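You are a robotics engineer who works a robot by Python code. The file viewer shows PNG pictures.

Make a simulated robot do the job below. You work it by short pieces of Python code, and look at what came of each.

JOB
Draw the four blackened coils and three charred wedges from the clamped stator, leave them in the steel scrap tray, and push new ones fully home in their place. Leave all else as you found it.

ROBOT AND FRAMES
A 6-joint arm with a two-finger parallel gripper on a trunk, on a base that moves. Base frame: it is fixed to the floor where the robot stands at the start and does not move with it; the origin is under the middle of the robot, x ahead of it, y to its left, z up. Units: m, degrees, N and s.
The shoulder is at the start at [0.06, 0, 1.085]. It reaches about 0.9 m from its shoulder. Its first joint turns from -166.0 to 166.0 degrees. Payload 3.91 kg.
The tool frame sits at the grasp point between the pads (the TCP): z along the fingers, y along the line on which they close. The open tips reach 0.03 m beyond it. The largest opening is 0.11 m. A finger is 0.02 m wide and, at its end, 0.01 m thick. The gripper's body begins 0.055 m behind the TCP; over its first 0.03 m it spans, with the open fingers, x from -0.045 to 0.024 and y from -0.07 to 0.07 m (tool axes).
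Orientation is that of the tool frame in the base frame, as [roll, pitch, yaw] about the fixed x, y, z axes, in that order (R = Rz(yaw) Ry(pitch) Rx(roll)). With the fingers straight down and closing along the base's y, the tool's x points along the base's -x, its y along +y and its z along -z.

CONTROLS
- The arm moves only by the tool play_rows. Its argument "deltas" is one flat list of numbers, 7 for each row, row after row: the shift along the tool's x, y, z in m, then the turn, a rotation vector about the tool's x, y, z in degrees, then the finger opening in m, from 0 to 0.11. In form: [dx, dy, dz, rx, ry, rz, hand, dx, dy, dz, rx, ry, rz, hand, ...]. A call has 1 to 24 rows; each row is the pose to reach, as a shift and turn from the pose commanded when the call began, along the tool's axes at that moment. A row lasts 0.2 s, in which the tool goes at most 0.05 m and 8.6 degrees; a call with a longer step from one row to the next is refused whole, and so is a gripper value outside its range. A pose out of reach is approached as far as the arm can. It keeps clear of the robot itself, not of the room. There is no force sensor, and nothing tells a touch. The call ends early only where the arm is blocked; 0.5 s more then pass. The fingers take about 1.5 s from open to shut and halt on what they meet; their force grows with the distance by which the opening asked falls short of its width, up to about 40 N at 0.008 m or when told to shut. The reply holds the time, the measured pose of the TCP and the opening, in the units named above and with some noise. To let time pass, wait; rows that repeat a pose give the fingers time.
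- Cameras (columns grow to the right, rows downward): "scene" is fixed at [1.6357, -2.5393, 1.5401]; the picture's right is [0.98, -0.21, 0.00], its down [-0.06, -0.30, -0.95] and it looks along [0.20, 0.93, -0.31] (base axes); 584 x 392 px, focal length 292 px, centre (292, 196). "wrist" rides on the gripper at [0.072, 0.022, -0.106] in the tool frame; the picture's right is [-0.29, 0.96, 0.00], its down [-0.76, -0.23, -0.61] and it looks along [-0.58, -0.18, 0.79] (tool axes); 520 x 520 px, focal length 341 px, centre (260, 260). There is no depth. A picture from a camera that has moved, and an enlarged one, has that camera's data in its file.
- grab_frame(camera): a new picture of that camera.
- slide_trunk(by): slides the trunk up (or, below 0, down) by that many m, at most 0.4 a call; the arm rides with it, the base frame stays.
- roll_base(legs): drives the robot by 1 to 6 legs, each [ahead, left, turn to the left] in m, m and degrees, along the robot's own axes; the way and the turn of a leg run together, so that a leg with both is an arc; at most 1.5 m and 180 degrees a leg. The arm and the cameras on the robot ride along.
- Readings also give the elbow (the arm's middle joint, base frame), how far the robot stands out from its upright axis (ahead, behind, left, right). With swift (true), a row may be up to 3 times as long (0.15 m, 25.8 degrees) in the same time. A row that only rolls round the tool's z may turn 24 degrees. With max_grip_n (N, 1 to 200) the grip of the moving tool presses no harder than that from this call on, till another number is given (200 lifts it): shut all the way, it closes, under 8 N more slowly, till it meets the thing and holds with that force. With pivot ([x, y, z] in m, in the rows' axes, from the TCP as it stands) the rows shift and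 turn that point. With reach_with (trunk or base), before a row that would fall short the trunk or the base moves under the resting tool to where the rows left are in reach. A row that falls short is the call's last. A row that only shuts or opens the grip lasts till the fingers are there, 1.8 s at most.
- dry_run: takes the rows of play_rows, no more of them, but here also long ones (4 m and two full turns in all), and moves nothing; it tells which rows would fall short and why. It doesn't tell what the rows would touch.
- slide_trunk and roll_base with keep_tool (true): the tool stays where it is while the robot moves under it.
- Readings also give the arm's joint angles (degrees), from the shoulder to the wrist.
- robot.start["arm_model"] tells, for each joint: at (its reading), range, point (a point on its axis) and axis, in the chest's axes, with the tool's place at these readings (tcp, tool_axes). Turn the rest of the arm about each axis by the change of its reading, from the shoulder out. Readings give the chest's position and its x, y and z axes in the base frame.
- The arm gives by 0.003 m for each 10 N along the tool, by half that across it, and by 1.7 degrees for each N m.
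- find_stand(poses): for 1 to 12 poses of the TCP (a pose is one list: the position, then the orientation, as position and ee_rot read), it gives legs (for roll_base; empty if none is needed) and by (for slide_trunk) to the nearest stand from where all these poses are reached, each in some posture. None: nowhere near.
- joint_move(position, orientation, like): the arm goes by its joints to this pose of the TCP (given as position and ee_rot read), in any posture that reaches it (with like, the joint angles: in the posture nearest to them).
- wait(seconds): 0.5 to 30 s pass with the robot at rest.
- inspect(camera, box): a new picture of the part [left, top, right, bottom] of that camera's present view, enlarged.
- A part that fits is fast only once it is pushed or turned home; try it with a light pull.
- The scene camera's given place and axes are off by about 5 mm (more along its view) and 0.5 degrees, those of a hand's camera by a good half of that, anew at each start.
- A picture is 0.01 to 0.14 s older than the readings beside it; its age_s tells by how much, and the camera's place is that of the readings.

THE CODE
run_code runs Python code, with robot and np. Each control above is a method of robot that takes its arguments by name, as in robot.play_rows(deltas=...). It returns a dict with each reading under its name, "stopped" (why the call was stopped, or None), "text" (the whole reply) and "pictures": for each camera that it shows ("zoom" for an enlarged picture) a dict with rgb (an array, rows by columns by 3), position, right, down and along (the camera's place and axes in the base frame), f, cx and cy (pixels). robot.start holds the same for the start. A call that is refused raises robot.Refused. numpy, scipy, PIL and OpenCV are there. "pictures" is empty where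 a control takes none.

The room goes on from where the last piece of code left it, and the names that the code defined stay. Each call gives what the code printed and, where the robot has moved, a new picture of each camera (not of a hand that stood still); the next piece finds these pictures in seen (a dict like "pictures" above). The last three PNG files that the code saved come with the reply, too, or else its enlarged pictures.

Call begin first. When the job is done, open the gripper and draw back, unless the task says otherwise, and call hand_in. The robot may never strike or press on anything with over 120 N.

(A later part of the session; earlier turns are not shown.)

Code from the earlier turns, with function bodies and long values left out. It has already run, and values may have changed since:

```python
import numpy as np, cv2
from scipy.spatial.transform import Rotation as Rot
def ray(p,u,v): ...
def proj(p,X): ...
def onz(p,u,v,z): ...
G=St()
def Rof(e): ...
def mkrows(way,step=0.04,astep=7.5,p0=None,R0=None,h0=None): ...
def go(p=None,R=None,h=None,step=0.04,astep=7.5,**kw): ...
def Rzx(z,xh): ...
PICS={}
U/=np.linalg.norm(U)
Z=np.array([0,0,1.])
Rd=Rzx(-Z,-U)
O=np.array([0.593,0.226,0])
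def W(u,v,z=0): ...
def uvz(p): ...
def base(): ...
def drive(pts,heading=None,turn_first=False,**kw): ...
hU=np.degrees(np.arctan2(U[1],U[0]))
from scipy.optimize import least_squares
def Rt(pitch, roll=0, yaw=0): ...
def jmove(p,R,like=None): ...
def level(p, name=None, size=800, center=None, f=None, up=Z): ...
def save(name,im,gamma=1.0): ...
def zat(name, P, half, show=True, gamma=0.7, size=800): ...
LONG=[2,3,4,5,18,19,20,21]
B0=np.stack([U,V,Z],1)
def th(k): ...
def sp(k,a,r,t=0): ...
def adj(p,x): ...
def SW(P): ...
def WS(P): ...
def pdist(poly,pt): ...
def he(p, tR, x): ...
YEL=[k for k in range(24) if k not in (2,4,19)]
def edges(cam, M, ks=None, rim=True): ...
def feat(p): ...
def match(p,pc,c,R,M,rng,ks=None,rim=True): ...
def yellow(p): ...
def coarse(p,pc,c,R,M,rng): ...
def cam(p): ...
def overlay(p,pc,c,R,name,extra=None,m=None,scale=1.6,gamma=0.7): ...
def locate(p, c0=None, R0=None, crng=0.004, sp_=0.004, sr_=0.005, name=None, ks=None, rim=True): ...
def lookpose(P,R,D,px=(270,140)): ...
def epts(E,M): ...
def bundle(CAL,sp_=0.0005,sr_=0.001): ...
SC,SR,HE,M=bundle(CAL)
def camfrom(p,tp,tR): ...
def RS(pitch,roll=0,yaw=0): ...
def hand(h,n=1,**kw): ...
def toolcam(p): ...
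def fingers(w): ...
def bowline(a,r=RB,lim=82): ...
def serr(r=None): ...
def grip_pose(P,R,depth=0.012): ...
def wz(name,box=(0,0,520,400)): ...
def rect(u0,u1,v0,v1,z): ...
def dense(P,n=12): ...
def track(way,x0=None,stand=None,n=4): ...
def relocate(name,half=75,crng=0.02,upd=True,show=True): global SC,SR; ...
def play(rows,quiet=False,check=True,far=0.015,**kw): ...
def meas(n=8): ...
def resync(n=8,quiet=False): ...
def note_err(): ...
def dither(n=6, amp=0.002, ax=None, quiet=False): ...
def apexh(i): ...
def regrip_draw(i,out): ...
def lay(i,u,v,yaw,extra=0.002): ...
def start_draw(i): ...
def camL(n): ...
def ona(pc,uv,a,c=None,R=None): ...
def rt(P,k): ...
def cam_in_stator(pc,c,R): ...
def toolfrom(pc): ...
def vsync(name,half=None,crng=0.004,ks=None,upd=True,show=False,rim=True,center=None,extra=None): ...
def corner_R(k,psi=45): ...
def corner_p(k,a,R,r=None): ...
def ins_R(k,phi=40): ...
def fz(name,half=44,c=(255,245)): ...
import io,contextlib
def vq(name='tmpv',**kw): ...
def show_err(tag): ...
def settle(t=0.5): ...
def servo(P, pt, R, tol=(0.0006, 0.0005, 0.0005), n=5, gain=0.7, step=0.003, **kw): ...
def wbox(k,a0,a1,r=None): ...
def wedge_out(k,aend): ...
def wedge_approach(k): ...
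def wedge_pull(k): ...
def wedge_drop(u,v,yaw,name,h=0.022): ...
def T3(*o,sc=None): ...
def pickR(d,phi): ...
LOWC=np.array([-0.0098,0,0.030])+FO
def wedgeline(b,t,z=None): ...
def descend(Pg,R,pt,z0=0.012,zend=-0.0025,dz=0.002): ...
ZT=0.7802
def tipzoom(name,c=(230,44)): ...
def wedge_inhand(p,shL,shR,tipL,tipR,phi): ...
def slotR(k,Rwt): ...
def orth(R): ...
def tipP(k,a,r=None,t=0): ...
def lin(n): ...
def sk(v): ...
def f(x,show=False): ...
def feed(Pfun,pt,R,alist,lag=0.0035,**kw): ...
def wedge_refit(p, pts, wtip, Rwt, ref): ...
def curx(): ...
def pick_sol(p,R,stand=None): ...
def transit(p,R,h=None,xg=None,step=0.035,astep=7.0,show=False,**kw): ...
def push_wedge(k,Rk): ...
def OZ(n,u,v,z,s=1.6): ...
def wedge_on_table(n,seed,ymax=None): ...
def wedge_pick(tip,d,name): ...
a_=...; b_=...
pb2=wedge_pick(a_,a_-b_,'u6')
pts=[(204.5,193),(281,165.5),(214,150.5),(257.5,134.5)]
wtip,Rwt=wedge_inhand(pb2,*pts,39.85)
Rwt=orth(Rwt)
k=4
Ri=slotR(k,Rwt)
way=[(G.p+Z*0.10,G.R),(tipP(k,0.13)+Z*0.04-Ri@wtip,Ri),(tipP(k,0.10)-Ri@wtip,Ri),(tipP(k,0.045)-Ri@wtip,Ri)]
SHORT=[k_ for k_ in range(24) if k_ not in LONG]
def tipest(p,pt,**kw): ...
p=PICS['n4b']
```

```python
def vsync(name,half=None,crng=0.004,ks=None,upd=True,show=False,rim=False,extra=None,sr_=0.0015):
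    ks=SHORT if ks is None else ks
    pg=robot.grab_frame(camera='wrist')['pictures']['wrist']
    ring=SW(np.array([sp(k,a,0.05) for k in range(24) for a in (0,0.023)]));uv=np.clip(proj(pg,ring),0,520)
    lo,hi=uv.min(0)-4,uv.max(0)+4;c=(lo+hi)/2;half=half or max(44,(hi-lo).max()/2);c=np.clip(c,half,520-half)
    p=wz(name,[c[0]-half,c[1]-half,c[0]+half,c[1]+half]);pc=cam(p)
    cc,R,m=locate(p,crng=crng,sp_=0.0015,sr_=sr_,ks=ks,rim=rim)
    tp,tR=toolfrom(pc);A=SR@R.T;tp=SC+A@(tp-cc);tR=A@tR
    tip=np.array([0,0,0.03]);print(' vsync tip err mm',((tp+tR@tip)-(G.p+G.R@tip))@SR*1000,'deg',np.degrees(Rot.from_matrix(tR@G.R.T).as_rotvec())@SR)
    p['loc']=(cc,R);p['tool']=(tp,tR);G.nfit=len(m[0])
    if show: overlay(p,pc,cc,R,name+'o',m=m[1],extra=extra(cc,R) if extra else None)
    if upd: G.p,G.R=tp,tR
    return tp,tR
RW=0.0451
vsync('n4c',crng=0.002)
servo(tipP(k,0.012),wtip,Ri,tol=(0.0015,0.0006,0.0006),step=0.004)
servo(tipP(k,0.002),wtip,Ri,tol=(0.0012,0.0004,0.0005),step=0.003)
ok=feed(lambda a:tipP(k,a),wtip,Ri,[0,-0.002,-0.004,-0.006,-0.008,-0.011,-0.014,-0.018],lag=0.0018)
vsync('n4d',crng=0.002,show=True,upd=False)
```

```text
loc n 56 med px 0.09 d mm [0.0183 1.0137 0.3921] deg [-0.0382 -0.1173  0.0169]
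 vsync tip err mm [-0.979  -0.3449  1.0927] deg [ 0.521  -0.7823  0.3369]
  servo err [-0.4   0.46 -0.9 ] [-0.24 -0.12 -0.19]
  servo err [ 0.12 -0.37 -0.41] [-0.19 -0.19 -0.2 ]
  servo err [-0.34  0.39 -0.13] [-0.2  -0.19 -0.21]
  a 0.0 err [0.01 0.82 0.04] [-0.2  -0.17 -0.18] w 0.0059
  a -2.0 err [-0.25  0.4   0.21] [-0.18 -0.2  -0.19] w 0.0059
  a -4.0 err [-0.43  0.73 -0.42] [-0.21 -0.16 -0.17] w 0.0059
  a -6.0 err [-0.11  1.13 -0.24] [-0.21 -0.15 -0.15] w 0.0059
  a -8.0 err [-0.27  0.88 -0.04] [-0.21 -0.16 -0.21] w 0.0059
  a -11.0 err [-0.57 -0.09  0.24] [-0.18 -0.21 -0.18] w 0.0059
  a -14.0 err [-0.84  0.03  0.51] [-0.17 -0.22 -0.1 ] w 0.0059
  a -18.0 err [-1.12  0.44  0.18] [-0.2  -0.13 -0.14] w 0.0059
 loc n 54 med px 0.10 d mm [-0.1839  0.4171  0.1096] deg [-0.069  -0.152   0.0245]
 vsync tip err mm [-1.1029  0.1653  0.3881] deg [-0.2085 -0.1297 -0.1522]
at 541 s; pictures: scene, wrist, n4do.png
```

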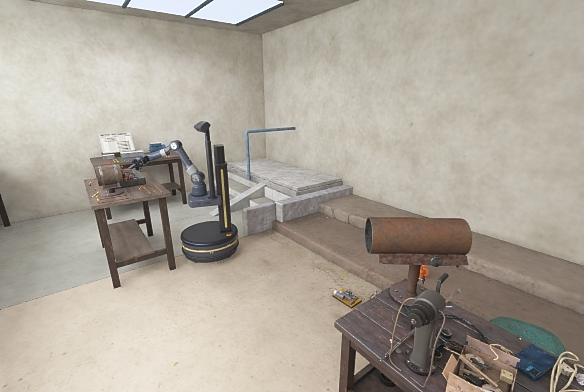

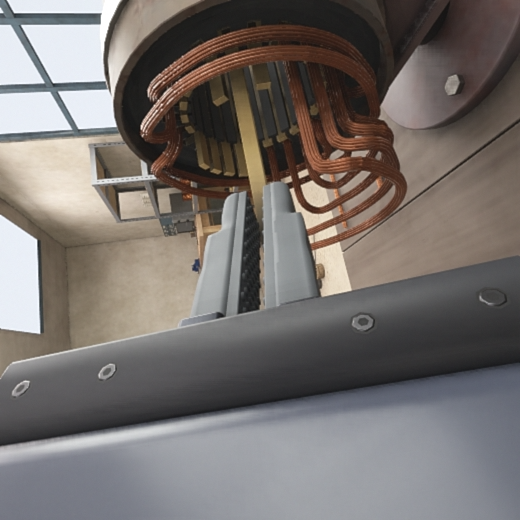

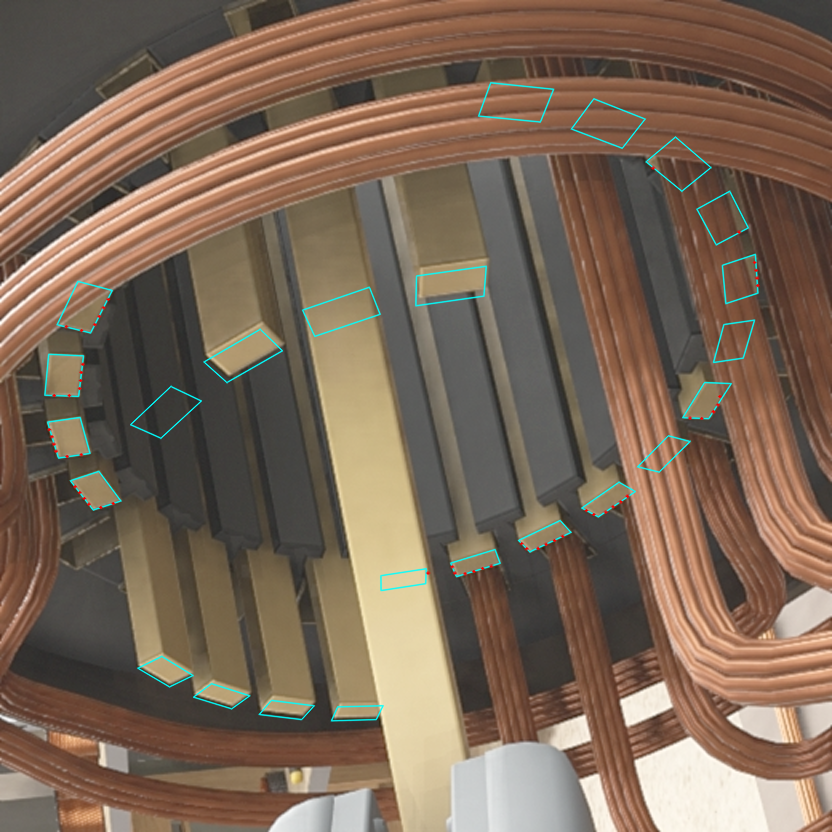

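```python
M['al']=0.0221
ok=feed(lambda a:tipP(k,a,0.045),wtip,Ri,[-0.026,-0.036,-0.048,-0.06,-0.071],lag=0.003)
if ok:
    hand(0.014,2,quiet=True)
    go(G.p-Ri[:,2]*0.03,step=0.008,quiet=True)
    Rk=corner_R(k)
    go(G.p+SR[:,0]*0.09+Z*0.04,Ri,quiet=True)
    transit(W(0.29,0.04,1.04),Rk,0.0,show=True,quiet=True)
    play(mkrows([(corner_p(k,0.13,Rk,0.045)+Z*0.01,Rk),(corner_p(k,0.102,Rk,0.045),Rk)]));settle()
    vsync('n4f',crng=0.005,show=True,extra=lambda c,R:[(c+P@R.T,(255,0,0)) for P in wbox(k,0,0.086,0.045)])
```

```text
a -26.0 err [-0.12  0.48  0.26] [-0.16 -0.24 -0.19] w 0.0059
  a -36.0 err [ 0.08  0.29 -0.4 ] [-0.15 -0.21 -0.19] w 0.0059
  a -48.0 err [-0.16  0.19 -0.73] [-0.18 -0.18 -0.17] w 0.0059
  a -60.0 err [ 0.06  0.31 -0.7 ] [-0.15 -0.14 -0.23] w 0.0059
  a -71.0 err [ 0.16  0.13 -0.01] [-0.13 -0.24 -0.18] w 0.0059
transit [ 28.  27.  75.  78.  82. 151.] -> [  6.   4.  86.   5.  41. -36.] 36 max tool z up -0.2868436629630722
t 562.6 pos [0.7785, 0.3409, 0.9805] rot [-149.8, 41.0, 45.4] w 0.0002 J [-1.7, 14.6, 0.0, 84.8, -4.4, 31.6, -24.0] stop None
  err mm [-1.0266  1.1077  1.0848] deg [-0.2361 -0.1176 -0.0389]
 loc n 83 med px 0.11 d mm [-0.4773  0.2629  0.5505] deg [-0.0006  0.0034 -0.0096]
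 vsync tip err mm [ 0.218  -0.4195  0.2067] deg [-0.1748 -0.0306 -0.006 ]
at 563 s; pictures: scene, wrist, n4fo.png
```

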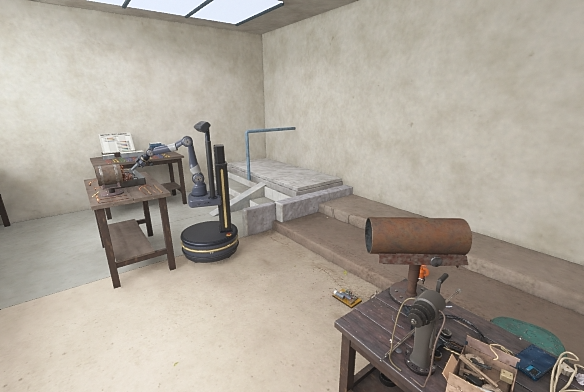

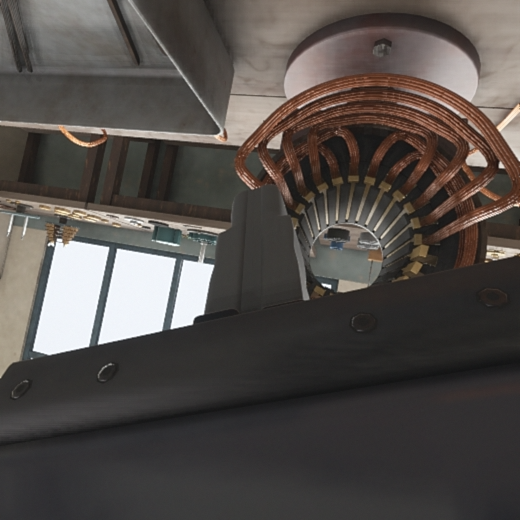

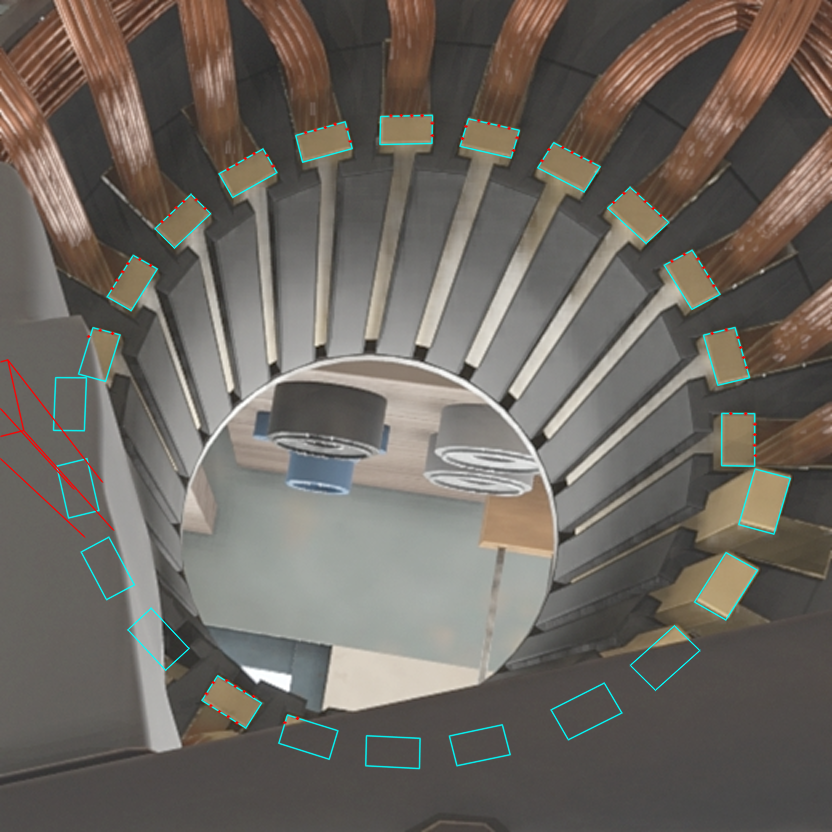

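```python
push_wedge(4,Rk)
```

```text
a 88.0 err [ 0.39 -0.2   0.18] [-0.18 -0.06  0.02] w 0.0002
  a 75.0 err [-0.   -0.14 -0.06] [-0.2  -0.02  0.13] w 0.0002
  a 60.0 err [-0.08 -0.57  0.55] [-0.21 -0.05  0.06] w 0.0002
  a 45.0 err [-0.52 -1.01  0.85] [-0.19 -0.03  0.05] w 0.0002
  a 32.0 err [-0.49 -0.21  0.06] [-0.2  -0.05  0.08] w 0.0002
  a 27.0 err [ 0.03 -0.97  0.04] [-0.21 -0.04  0.07] w 0.0002
  a 25.0 err [ 0.36 -0.7   1.17] [-0.21  0.07  0.03] w 0.0002
  a 23.0 err [ 0.43 -1.37  0.49] [-0.19 -0.02  0.  ] w 0.0002
  a 21.5 err [ 0.47 -0.88  0.8 ] [-0.18 -0.06  0.  ] w 0.0002
  a 20.0 err [ 1.79 -0.85  0.75] [-0.19 -0.11 -0.  ] w 0.0002
  a 18.5 err [ 3.15 -0.82  0.7 ] [-0.22 -0.23 -0.03] w 0.0002
  a 17.0 err [ 4.46 -0.79  0.64] [ 0.18 -0.34 -0.21] w 0.0002
LAG
 loc n 86 med px 0.11 d mm [ 0.588  -0.5147  0.5815] deg [-0.068  -0.0221  0.0017]
 vsync tip err mm [-0.4028 -0.7465  0.5936] deg [ 0.0231 -0.185  -0.07  ]
at 585 s; pictures: scene, wrist, n4ho.png
```

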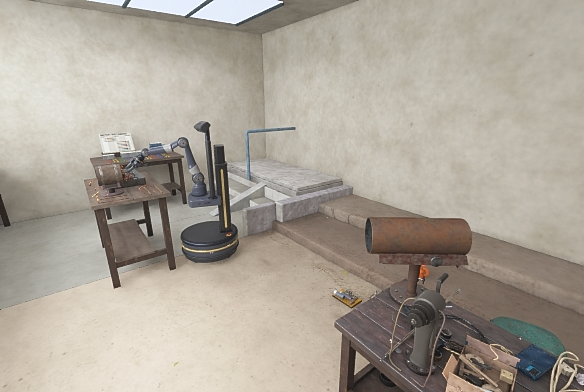

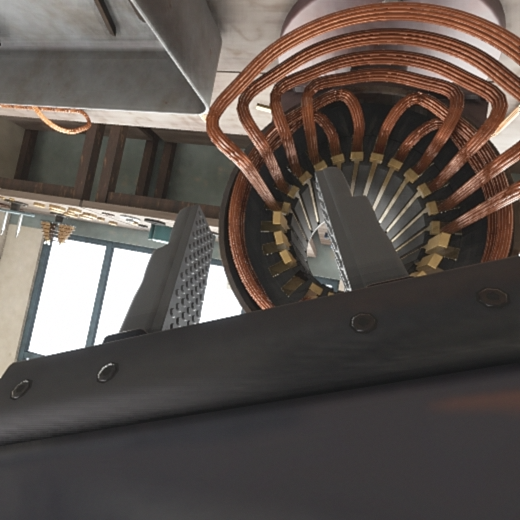

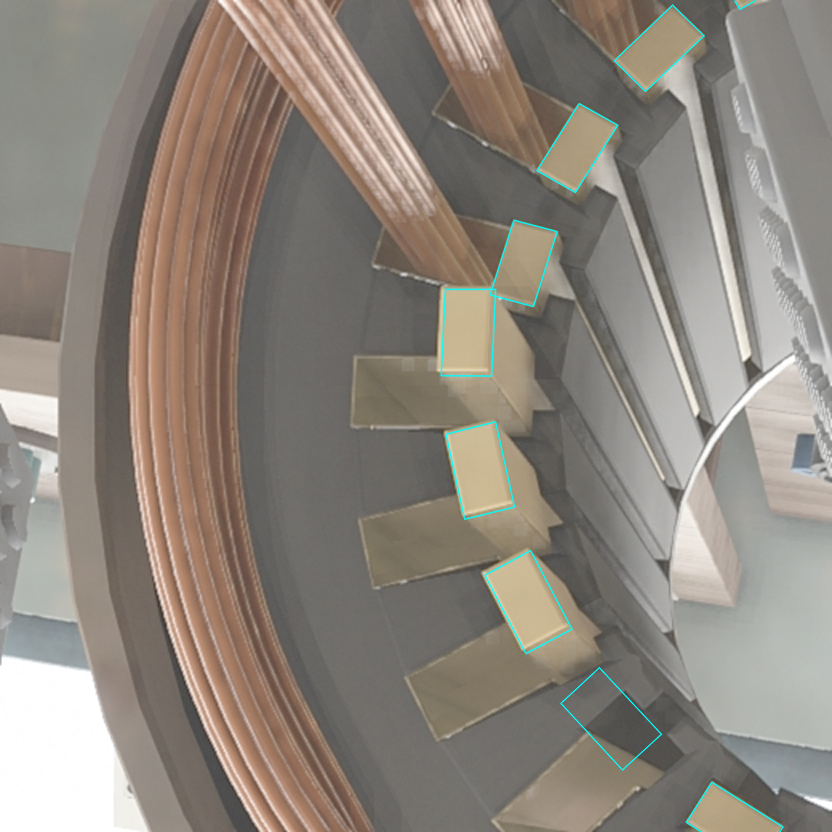

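```python
YEL.append(4)
go(G.p+SR[:,0]*0.08+Z*0.06,h=0.08,quiet=True)
for n in ('a0','a1','a2','a3'): PICS[n]['tcp']=(None,Rd)
def A0(n,u,v,z=ZT+0.003): return np.round(uvz(onz(cam(PICS[n]),u,v,z)),3)
print('wedge3',A0('a0',227,66),A0('a0',323,76),A0('a2',130,22),A0('a2',236,33))
print('coilC',A0('a3',318,99),A0('a3',326,136),A0('a3',224,131),A0('a3',237,166))
print('coilD',A0('a3',484,29),A0('a3',479,99),A0('a3',356,70),A0('a3',360,132))
print('coilA',A0('a1',152,179),A0('a1',206,164),A0('a1',95,62),A0('a1',156,38))
ims=[]
for n,b in [('a2',(110,0,260,60)),('a0',(215,50,335,98))]:
    ims.append(cv2.resize(np.uint8(PICS[n]['rgb'])[b[1]:b[3],b[0]:b[2]],(900,360),interpolation=cv2.INTER_CUBIC))
save('cmp',np.vstack(ims))
```

```text
wedge3 [-0.146 -0.02   0.783] [-0.087  0.124  0.783] [-0.147 -0.017  0.783] [-0.089  0.126  0.783]
coilC [-0.109  0.356  0.783] [-0.045  0.358  0.783] [-0.106  0.189  0.783] [-0.039  0.19   0.783]
coilD [-0.131  0.61   0.783] [-0.03   0.611  0.783] [-0.133  0.422  0.783] [-0.034  0.416  0.783]
coilA [ 0.093 -0.258  0.783] [ 0.096 -0.147  0.783] [-0.108 -0.249  0.783] [-0.109 -0.143  0.783]
at 586 s; pictures: scene, wrist, cmp.png
```

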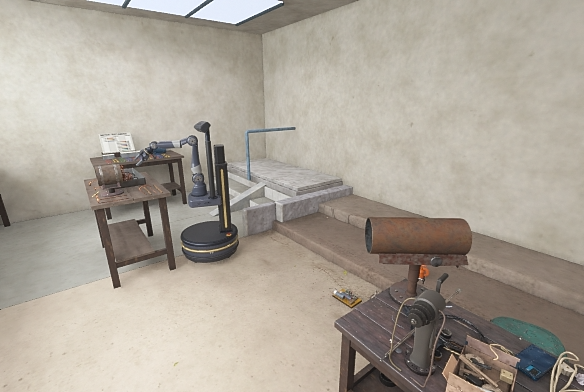

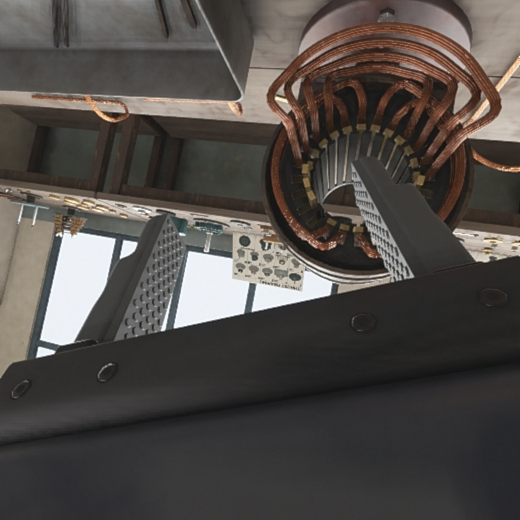

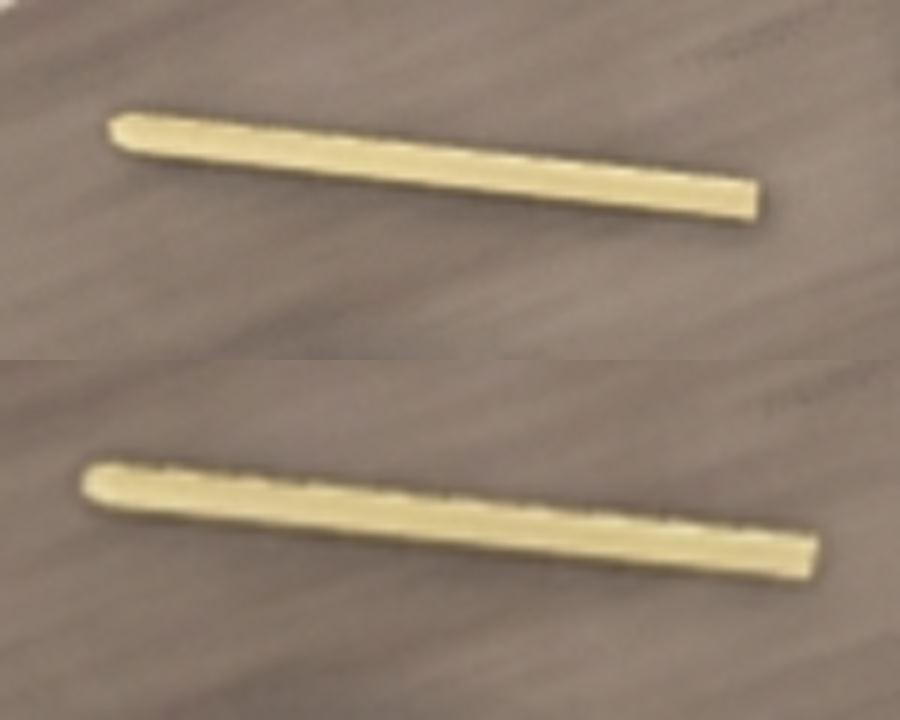

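```python
def fwd(): h=np.radians(base()[2]);return np.array([np.cos(h),np.sin(h),0])
def tuck(R=None,z=1.10,d=0.40,**kw):
    b=base();p=np.array([b[0],b[1],z])+fwd()*d
    R=Rzx(-Z*np.sin(np.radians(70))+fwd()*np.cos(np.radians(70)),-fwd()) if R is None else R
    transit(p,R,quiet=True,**kw)
def to_back():
    drive([W(0.80,-0.74)],hU+90);drive([W(0.1,-0.74),W(-0.62,-0.74)],hU);drive([W(-0.61,-0.1),W(-0.585,0.12)])
def to_front():
    drive([W(-0.62,-0.1),W(-0.62,-0.74)],hU+90);drive([W(0.1,-0.74),W(0.81,-0.74)],hU+160);drive([W(0.80,-0.4),W(0.79,-0.165)])
tuck();to_back()
robot.inspect(camera='scene',box=[0,100,130,200])
```

```text
t 593.8 pos [1.464, 0.249, 1.0986] rot [180.0, 20.1, -65.0] w 0.0803 J [-0.1, -3.1, 0.0, 71.8, 0.0, 91.4, 0.3] stop None
 base [1.639, -0.1178, 115.3] [ 0.8074 -0.7486  0.    ]
t 605.0 pos [0.6939, -0.5441, 1.0995] rot [179.9, 20.0, -156.0] w 0.0803 J [-0.1, -3.1, 0.0, 71.8, 0.0, 91.4, 0.4] stop None
 base [0.3298, -0.7145, 24.2] [-0.6314 -0.7451  0.    ]
t 610.3 pos [0.381, 0.2625, 1.1] rot [179.9, 19.9, -156.5] w 0.0803 J [-0.4, -3.2, 0.0, 72.1, -0.2, 91.1, 0.6] stop None
 base [0.0082, 0.1039, 23.8] [-0.5824  0.1329  0.    ]
at 610 s; pictures: scene, wrist, 1391_zoom.png
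```

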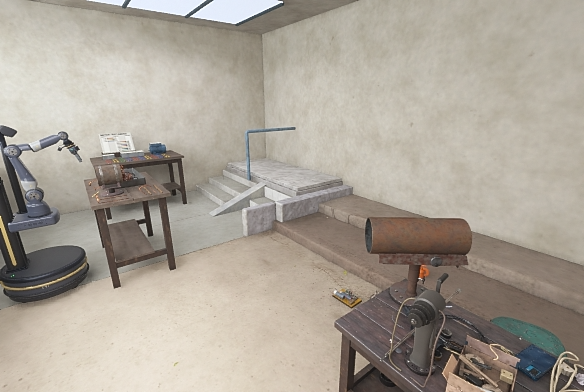

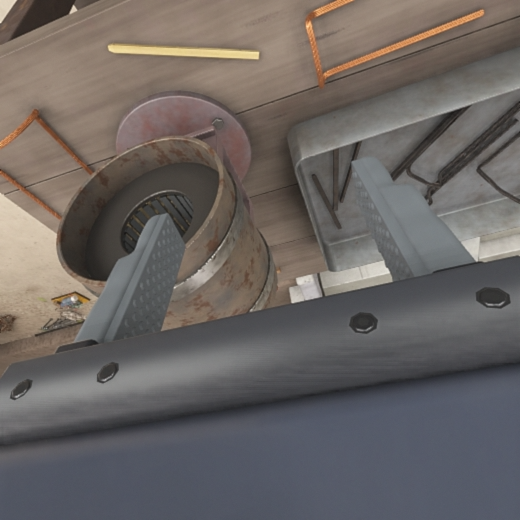

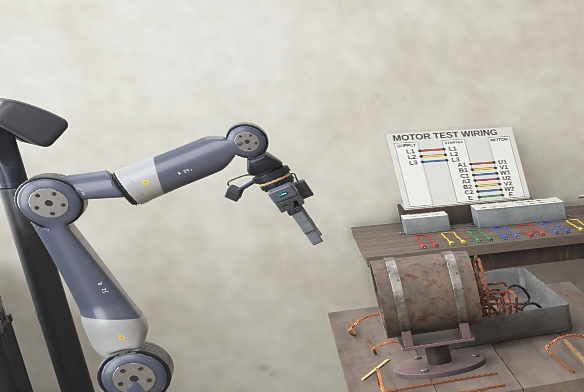

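```python
z=robot.inspect(camera='scene',box=[44,122,92,162])['pictures']['zoom']
tp,tR=np.array(G.last['position']),Rof(G.last['ee_rot'])
# outline in tool x,z on plane y=0
def totool(uv):
    o,d=ray(z,*uv);n=tR[:,1];X=o+d*((tp-o)@n)/(d@n);return np.round((X-tp)@tR,3)
im=cv2.resize(np.uint8(z['rgb']),None,fx=1.6,fy=1.6,interpolation=cv2.INTER_CUBIC);save('hand',im);ZH=z
p=wz('v0',[60,0,360,300]);save('v0',cv2.resize(np.uint8(p['rgb']),None,fx=1.6,fy=1.6,interpolation=cv2.INTER_CUBIC),0.8)
```

```text
at 610 s; pictures: hand.png, v0.png
```

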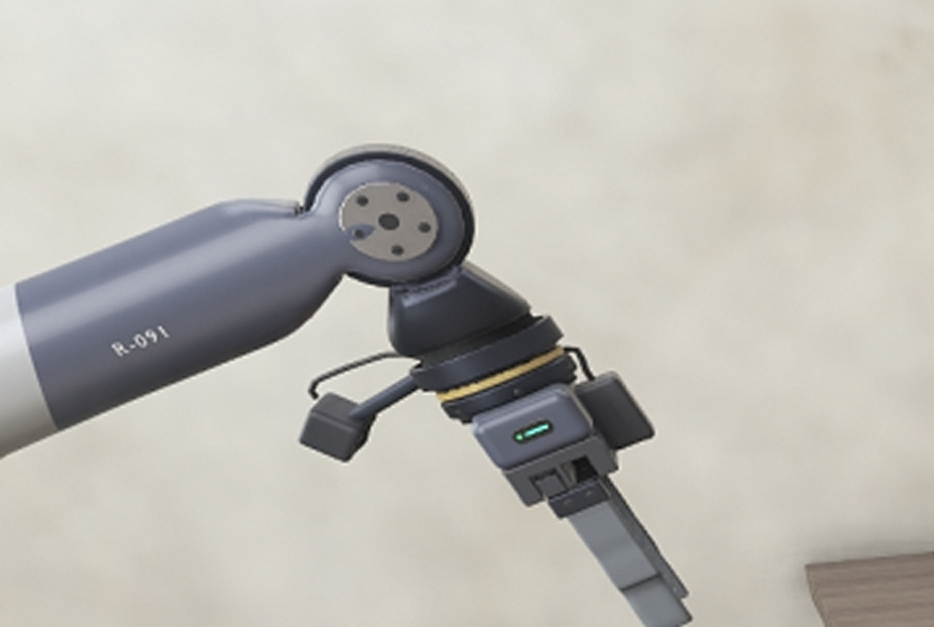

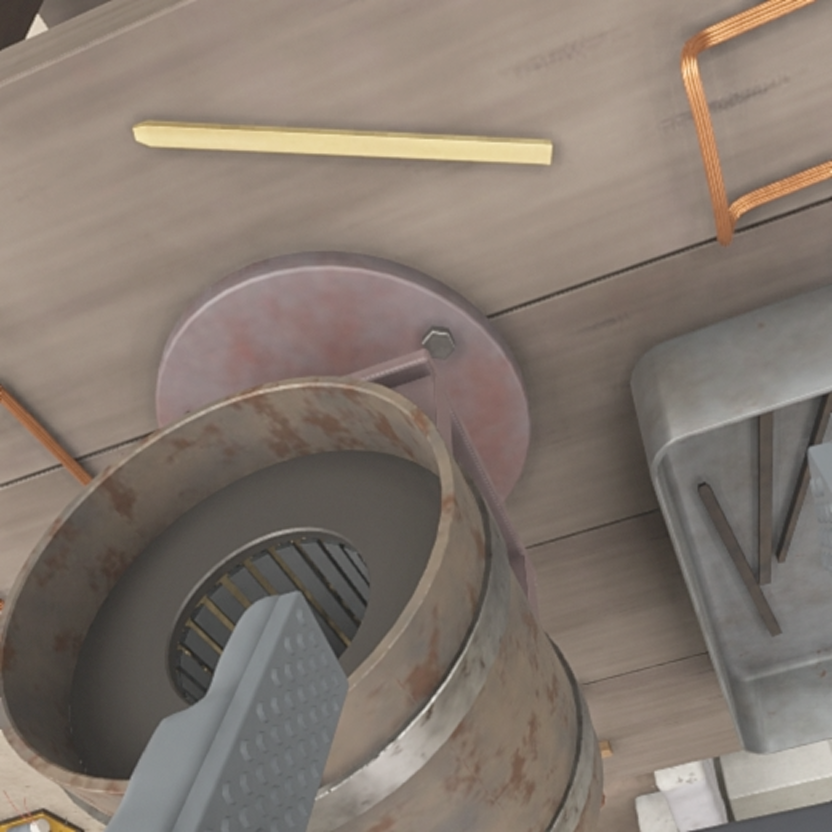

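```python
w3t=OZ('v0',134,133,ZT+0.003);w3b=OZ('v0',551,154,ZT+0.0043);print(uvz(w3t),uvz(w3b),np.linalg.norm(w3t-w3b))
d3=w3t-w3b;d3[2]=0;d3/=np.linalg.norm(d3)
# rear rim
TT=np.linspace(0,2*np.pi,120)
def f(x):
    P=SW(np.stack([x[0]+0*TT,x[1]*np.sin(TT),x[1]*np.cos(TT)],1))
    return [pdist(proj(cam(PICS['v0']),P),np.array(uv)/1.6) for uv in [(320,376),(100,478),(0,630),(452,520),(400,645),(60,775),(200,408)]]
s=least_squares(f,[-0.175,0.085],x_scale=0.001);print('rim',s.x,np.round(s.fun,1));AREAR,RH=s.x
def boxpts(lo,hi,n=7): return np.stack(np.meshgrid(*[np.linspace(a,b,n) for a,b in zip(lo,hi)]),-1).reshape(-1,3)
def handpts(w=0.02):
    cyl=np.array([[r*np.cos(t),r*np.sin(t),z] for t in np.linspace(0,6.28,24) for r,z in [(0.04,-0.1),(0.042,-0.12),(0.042,-0.15),(0.045,-0.18),(0.045,-0.21),(0.04,-0.24)]])
    return dict(body=boxpts([-0.045,-0.07,-0.095],[0.024,0.07,-0.055]),cam=boxpts([0.06,0.002,-0.135],[0.098,0.044,-0.095]),wrist=cyl,
      fing=np.r_[boxpts([-0.011,w/2,0.005],[0.011,w/2+0.01,0.03],4),boxpts([-0.011,-w/2-0.01,0.005],[0.011,-w/2,0.03],4),boxpts([-0.013,w/2,-0.055],[0.013,w/2+0.021,0.005],5),boxpts([-0.013,-w/2-0.021,-0.055],[0.013,-w/2,0.005],5)])
def clear(p,R,w=0.02,extra=None):
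    out={}
    for n,P in handpts(w).items():
        X=p+P@R.T;S=WS(X);rr=np.hypot(S[:,1],S[:,2]);Q=(X-O)@B0
        dh=np.hypot(np.maximum(rr-RH-0.002,0),np.maximum(np.maximum(AREAR-S[:,0],S[:,0]-0.003),0))
        dc=np.hypot(np.maximum(rr-0.073,0),np.maximum(np.maximum(-S[:,0],S[:,0]-0.03),0))
        dl=np.sqrt(np.maximum(rr-0.073,0)**2+np.maximum(np.maximum(-S[:,0],S[:,0]-0.087),0)**2+np.maximum(S[:,2]+0.003,0)**2)
        dt=np.linalg.norm(np.maximum(np.maximum([-0.012,0.131,0]-Q,Q-[0.318,0.70,0.842]),0),axis=1)
        out[n]=dict(house=dh.min(),side=dc.min(),low=dl.min(),tray=dt.min(),table=Q[:,2].min()-ZT)
        if extra is not None: out[n]['extra']=np.linalg.norm(X[:,None]-extra[None],axis=2).min()
        print('  ',n,{k:round(v*1000) for k,v in out[n].items()})
lean=Rot.from_rotvec(d3*np.radians(3)).as_matrix()
R3=lean@pickR(d3,74);print(R3[:,2]@B0)
Pg=w3b+d3*0.008;Pg[2]=ZT;clear(Pg-R3@LOWC,R3,0.016);print(pick_sol(Pg-R3@LOWC,R3))
```

```text
[-0.1474 -0.0207  0.7832] [-0.0879  0.1246  0.7845] 0.15706268163939013
rim [-0.1726  0.084 ] [ 2.9 -0.4 -1.   0.6  3.3 -4.6  1.6]
[-0.058  -0.2741 -0.9599]
   body {'house': 25, 'side': 125, 'low': 125, 'tray': 14, 'table': 68}
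   cam {'house': 32, 'side': 201, 'low': 201, 'tray': 133, 'table': 137}
   wrist {'house': 34, 'side': 153, 'low': 153, 'tray': 71, 'table': 116}
   fing {'house': 58, 'side': 171, 'low': 171, 'tray': 48, 'table': -1}
[ -5.8903  28.9366  84.8221 -16.1031  71.9098 -56.5315]
at 610 s; pictures: none, as the robot has not moved
```

```python
pA=Pg-R3@LOWC;off=-d3*0.03-U*0.025
for s_ in (0.33,0.66,1): clear(pA+Z*0.015+(off+Z*0.13)*s_,R3,0.016);print()
transit(pA+off+Z*0.25,R3,0.016,show=True,quiet=True)
go(pA+off+Z*0.13,R3,quiet=True);dither(4,ax=Z)
go(pA+Z*0.015,R3,step=0.015);settle()
p=wz('v1',[120,60,400,340]);overlay(p,cam(p),None,None,'v1o',[(wedgeline(w3b,w3t),(255,0,0))])
```

```text
body {'house': 18, 'side': 129, 'low': 129, 'tray': 72, 'table': 126}
   cam {'house': 40, 'side': 208, 'low': 210, 'tray': 174, 'table': 195}
   wrist {'house': 41, 'side': 162, 'low': 163, 'tray': 125, 'table': 174}
   fing {'house': 43, 'side': 170, 'low': 170, 'tray': 59, 'table': 57}

   body {'house': 28, 'side': 136, 'low': 138, 'tray': 115, 'table': 169}
   cam {'house': 58, 'side': 219, 'low': 230, 'tray': 210, 'table': 238}
   wrist {'house': 64, 'side': 175, 'low': 186, 'tray': 167, 'table': 217}
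   fing {'house': 41, 'side': 175, 'low': 175, 'tray': 82, 'table': 99}

   body {'house': 53, 'side': 151, 'low': 164, 'tray': 159, 'table': 213}
   cam {'house': 89, 'side': 235, 'low': 262, 'tray': 250, 'table': 282}
   wrist {'house': 96, 'side': 196, 'low': 223, 'tray': 210, 'table': 261}
   fing {'house': 44, 'side': 181, 'low': 181, 'tray': 113, 'table': 144}

transit [-0. -3. 72. -0. 91.  1.] -> [-10.  22.  51. -16. 112. -64.] 11 max tool z up -0.952498145335456
 trim [-1.1655  2.153   0.076 ] [ 0.017   0.2235 -0.2346] sd [0.8322 0.5831 0.192 ]
t 619.5 pos [0.4589, 0.2925, 0.8263] rot [-176.7, -16.1, -88.4] w 0.0164 J [-7.1, 27.1, 0.0, 84.5, -16.4, 74.1, -55.9] stop None
  err mm [-0.5803 -0.1504 -0.299 ] deg [-0.1803 -0.1105  0.1508]
at 620 s; pictures: scene, wrist, v1o.png
```

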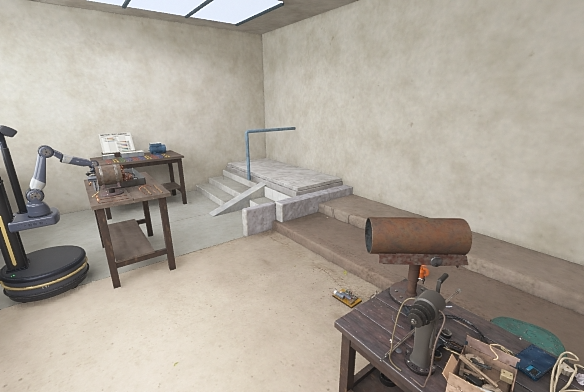

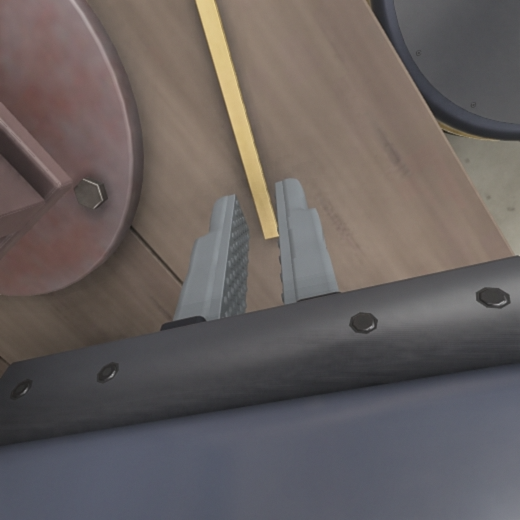

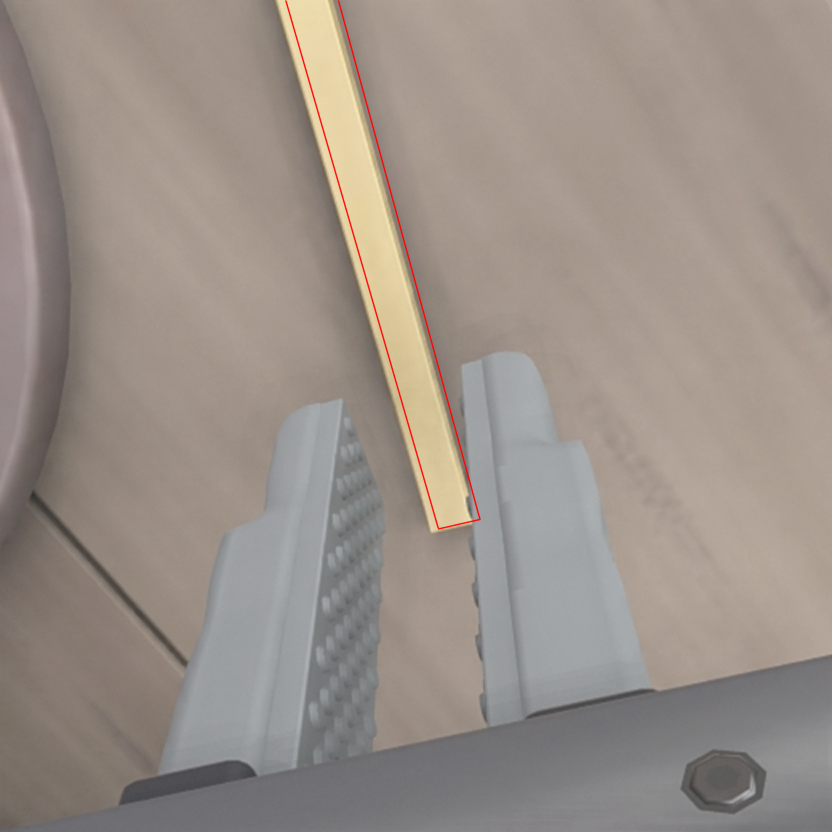

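```python
for z in (0.006,0.002,-0.001):
    go(Pg+Z*z-R3@LOWC,R3,step=0.004,quiet=True);r=G.last;print(z,((np.array(r['position'])+Rof(r['ee_rot'])@LOWC)[2]-ZT)*1000)
hand(0.0,2)
go(G.p+Z*0.012,step=0.003,quiet=True);go(G.p+Z*0.04-U*0.03,step=0.01,quiet=True);go(G.p+Z*0.1-U*0.04,step=0.02,quiet=True)
b=base();go(np.array([b[0],b[1],1.12])+fwd()*0.40)
```

```text
0.006 5.597692365702178
0.002 1.0042002955010787
-0.001 1.3976923657019746
t 622.7 pos [0.4594, 0.2931, 0.8128] rot [-176.9, -15.5, -88.3] w 0.0058 J [-7.0, 28.2, 0.0, 85.7, -16.2, 71.6, -55.5] stop None
  err mm [0.1244 0.1865 2.201 ] deg [ 0.4472 -0.1686  0.1957]
Traceback (most recent call last):
  File "code101", line 6, in <module>
    b=base();go(np.array([b[0],b[1],1.12])+fwd()*0.40)
             ~~^^^^^^^^^^^^^^^^^^^^^^^^^^^^^^^^^^^^^^^
  File "code5", line 44, in go
    return play(mkrows([(p,R,h)],step,astep),**kw)
  File "code36", line 11, in play
    if not t.startswith('every row is in reach'): raise Short(t)
                                                  ^^^^^^^^^^^^^^
Short: would fall short: row 4 (row 4: joint 5 at its end (1 is at the shoulder); short by 0.026 m and 0.0 degrees; the last pose is in reach with the trunk moved by 0.05 m; with reach_with the robot looks for a place from which the rows are in reach)
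at 627 s; pictures: scene, wrist
```

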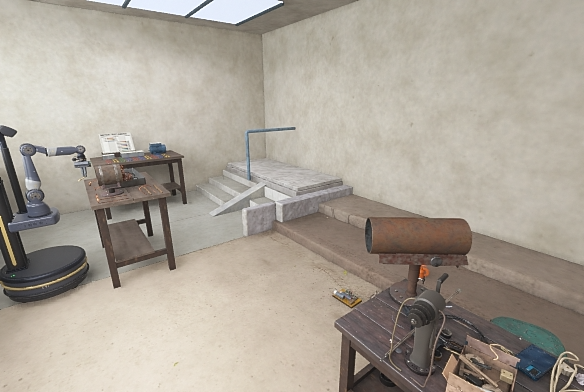

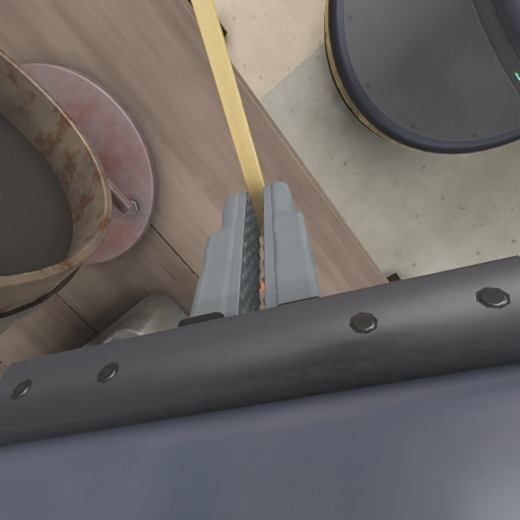

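```python
b=base();go(np.array([b[0],b[1],1.06])+fwd()*0.37)
to_front()
Rl=Rot.from_rotvec(-U*np.radians(1.5)).as_matrix()@pickR(-U,74);Pl=W(0.402,0.085,ZT)
transit(Pl+Z*0.22-Rl@LOWC,Rl,show=True)
go(Pl+Z*0.04-Rl@LOWC,Rl,step=0.025);dither(4,ax=Z)
```

```text
t 628.3 pos [0.3433, 0.2523, 1.0606] rot [-176.9, -15.5, -88.3] w 0.0058 J [-11.3, 2.8, 0.0, 72.9, -15.9, 109.5, -61.7] stop None
  err mm [-3.568   0.3139  0.6   ] deg [ 0.4472 -0.1686  0.1957]
t 637.1 pos [0.1894, -0.4066, 1.0579] rot [-176.6, -15.8, 1.9] w 0.0058 J [-11.1, 2.9, 0.0, 72.7, -15.8, 109.6, -62.0] stop None
 base [0.3416, -0.7335, 113.9] [-0.6286 -0.7673  0.    ]
t 647.7 pos [1.3046, -0.1436, 1.0578] rot [-176.7, -15.7, 73.3] w 0.0058 J [-11.1, 2.9, 0.0, 72.7, -15.9, 109.6, -62.0] stop None
 base [1.6682, -0.1028, -174.5] [ 0.8402 -0.7472  0.    ]
t 651.4 pos [1.0135, 0.3614, 1.0582] rot [-176.6, -15.7, 74.3] w 0.0058 J [-10.2, 3.4, 0.0, 72.4, -15.7, 109.3, -62.8] stop None
 base [1.3751, 0.4032, -174.0] [ 0.7848 -0.165   0.    ]
transit [-10.   3.  72. -16. 109. -63.] -> [ 24.  11.  70.  12.  89. 139.] 34 max tool z up -0.9609322955631674
t 659.8 pos [0.9189, 0.4735, 1.0316] rot [-178.4, -16.1, -156.2] w 0.0058 J [22.9, 9.8, 0.0, 70.6, 11.8, 88.8, 140.1] stop None
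  err mm [-0.9444  2.696  -0.0457] deg [-0.0369  0.106  -0.4021]
t 661.9 pos [0.9174, 0.4739, 0.8512] rot [-178.3, -16.1, -156.0] w 0.0058 J [22.9, 15.0, 0.0, 96.4, 13.8, 58.5, 133.0] stop None
  err mm [-2.141   3.685  -0.4457] deg [-0.1331  0.1069 -0.1745]
 trim [-1.5729  3.4244  0.5793] [-0.1331  0.1069 -0.1745] sd [0.8378 0.3391 0.5403]
at 664 s; pictures: scene, wrist
```

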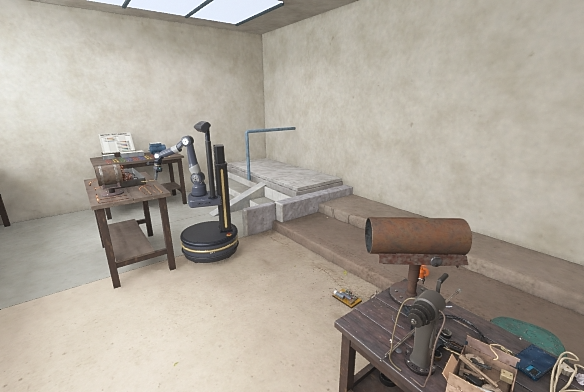

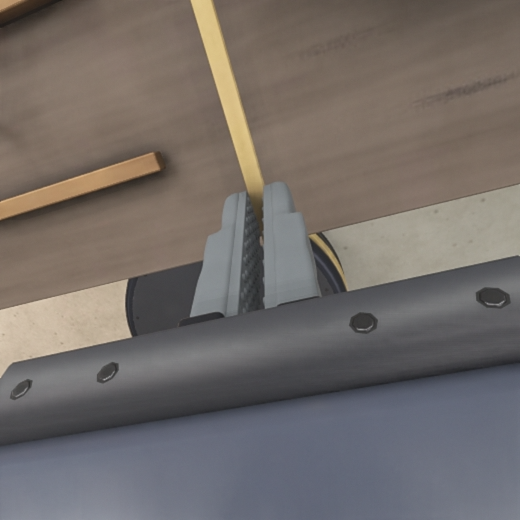

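```python
go(Pl+Z*0.008-Rl@LOWC,Rl,step=0.012,quiet=True);go(Pl+Z*0.0012-Rl@LOWC,Rl,step=0.002,quiet=True)
hand(0.02,2,quiet=True);go(G.p+Z*0.03,quiet=True)
R40=pickR(-U,40);Pg=W(0.368,0.085,ZT)
go(Pg+Z*0.04-R40@LOWC,R40);settle()
p=wz('u7',[110,0,410,300]);save('u7',p['rgb'],0.8)
c=proj(cam(p),W(0.29,0.085,ZT+0.004));print(c)
a_,b_=wedge_on_table('u7',c,ymax=520/1.6)
if a_@U>b_@U: a_,b_=b_,a_
print(uvz(a_),uvz(b_))
assert abs(uvz(a_)[0]-0.253)<0.005
pb3=wedge_pick(a_,a_-b_,'u8')
```

```text
t 668.9 pos [0.9063, 0.4636, 0.8455] rot [179.6, -50.0, -155.4] w 0.0198 J [32.0, 11.8, 0.0, 114.1, 68.0, 39.3, 79.8] stop None
  err mm [-0.4033 -0.225  -1.707 ] deg [ 0.2571 -0.0001 -0.3495]
[255.8766 220.2129]
[0.2521 0.0847 0.7837] [0.332  0.0843 0.7837]
 trim [0.1838 0.0595 0.293 ] [ 0.1928 -0.0004  0.1152] sd [0.4323 0.8927 0.6519]
 z cmd 8.0  read 8.5
 z cmd 6.0  read 6.4
 z cmd 4.0  read 4.0
 z cmd 2.0  read 1.1
 z cmd 0.0  read 0.6
 z cmd -2.0  read 0.6
t 677.2 pos [0.906, 0.4617, 0.8069] rot [179.8, -50.1, -155.5] w 0.0058 J [31.8, 17.3, 0.0, 116.9, 78.4, 36.8, 66.9] stop None
  err mm [-0.5352 -0.8484  0.193 ] deg [ 0.1288  0.0995 -0.0083]
pitch 39.89970813656431
t 680.3 pos [0.9066, 0.4618, 0.9075] rot [179.6, -50.0, -155.3] w 0.0058 J [31.9, 5.4, 0.0, 108.6, 56.4, 44.8, 95.6] stop None
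  err mm [ 0.0518 -1.0077 -1.207 ] deg [ 0.2571 -0.0005  0.0386]
at 681 s; pictures: scene, wrist, u7.png, cmp.png
```

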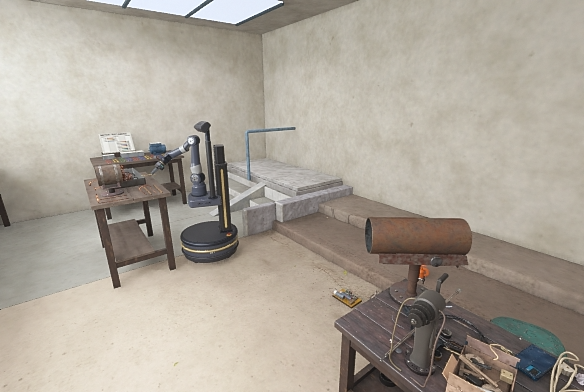

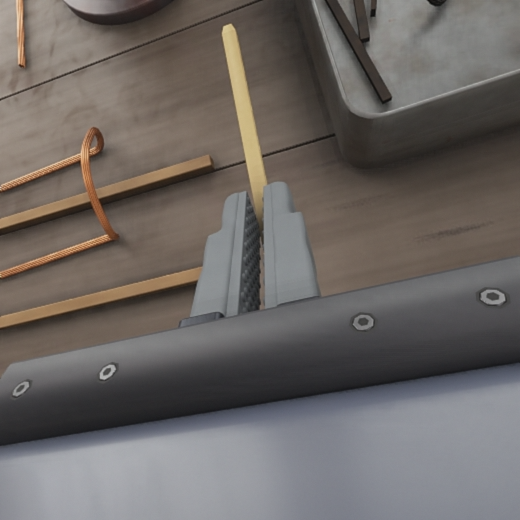

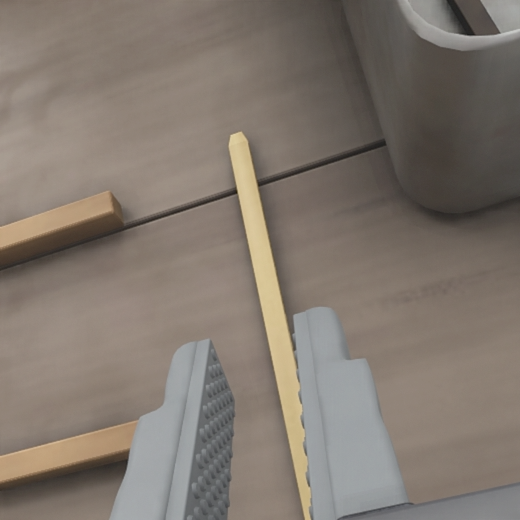

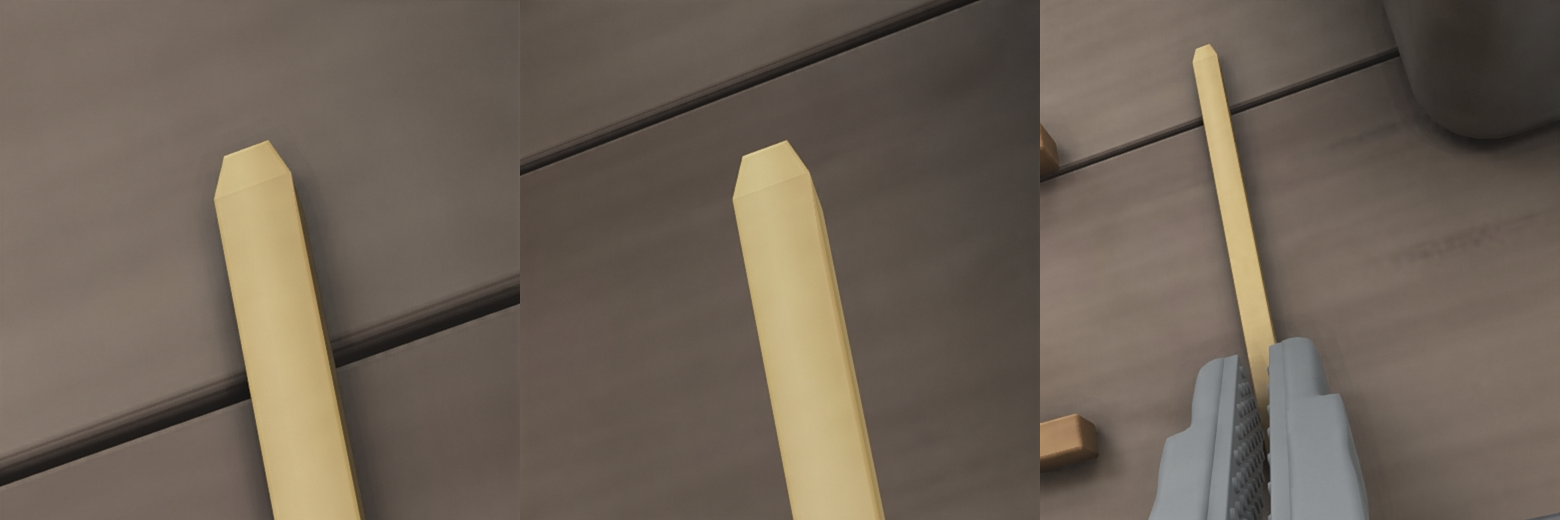

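```python
pts=[(213.5,199),(290.5,171.5),(223,156),(266.5,140.5)]
wtip,Rwt=wedge_inhand(pb3,*pts,39.9);Rwt=orth(Rwt);ref=(pb3,pts);wtip0,Rwt0=wtip,Rwt
k=2;Ri=slotR(k,Rwt);RW=0.0451
clear(tipP(k,-0.071)-Ri@wtip,Ri,0.014)
way=[(G.p+Z*0.11,G.R),(tipP(k,0.13)+Z*0.03-Ri@wtip,Ri),(tipP(k,0.10)-Ri@wtip,Ri),(tipP(k,0.045)-Ri@wtip,Ri)]
track(way+[(tipP(k,-0.076)-Ri@wtip,Ri)]);play(mkrows(way));settle()
vsync('n2a',crng=0.005,show=True)
servo(tipP(k,0.028),wtip,Ri,tol=(0.0015,0.0008,0.0008),step=0.005,crng=0.003)
servo(tipP(k,0.012),wtip,Ri,tol=(0.0015,0.0006,0.0006),step=0.004)
vsync('n2b',crng=0.002,show=True,upd=False)
```

```text
shoulder w 7.235245360464825 mid [107.6143   0.8539   4.3   ] tip w 4.134692492714335 [112.7548   0.7655   3.4   ]
   body {'house': 90, 'side': 75, 'low': 52, 'tray': 127, 'table': 182}
   cam {'house': 128, 'side': 121, 'low': 160, 'tray': 221, 'table': 283}
   wrist {'house': 132, 'side': 121, 'low': 108, 'tray': 184, 'table': 241}
   fing {'house': 25, 'side': 0, 'low': 26, 'tray': 159, 'table': 193}
   [0.3833 0.0846 1.0187] [ 33.   1.  93.  44.  59. 115.] 0.0
   [0.3464 0.0332 1.0341] [ 31.   9.  88.  61.  76. 136.] 0.0
   [0.3164 0.0332 1.0042] [ 28.  13.  88.  62.  71. 134.] 0.0
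   [0.2614 0.0332 1.0045] [ 22.  19.  81.  61.  67. 138.] 0.0
   [0.1404 0.0333 1.0051] [ 14.  34.  59.  58.  62. 149.] 0.0
t 683.6 pos [0.8159, 0.3639, 1.0038] rot [-129.8, -37.6, 168.8] w 0.0058 J [21.4, 17.7, 0.0, 82.2, 60.9, 65.4, 138.2] stop None
  err mm [-1.2872 -0.8485 -0.7081] deg [-0.0433 -0.3756  0.002 ]
 loc n 66 med px 0.07 d mm [ 0.1587 -0.1085  0.2988] deg [-0.0999 -0.2021  0.02  ]
 vsync tip err mm [-0.268  -0.8359 -1.2073] deg [ 0.0631 -0.2283 -0.1198]
  servo err [-0.6   0.6   0.31] [-0.24  0.08 -0.16]
  servo err [-0.85  0.75  0.48] [-0.26  0.09 -0.16]
  servo err [-0.07  0.78  0.69] [-0.28  0.12 -0.14]
  servo err [-0.08  0.75  0.65] [-0.29  0.13 -0.13]
  servo err [-0.22 -0.1  -0.17] [-0.24  0.07 -0.15]
 loc n 78 med px 0.10 d mm [-0.3338 -0.2128  0.7354] deg [-0.0335 -0.1503  0.0162]
 vsync tip err mm [-0.1997 -0.3567 -0.3165] deg [-0.2382  0.0756 -0.1512]
at 690 s; pictures: scene, wrist, n2ao.png, n2bo.png
```

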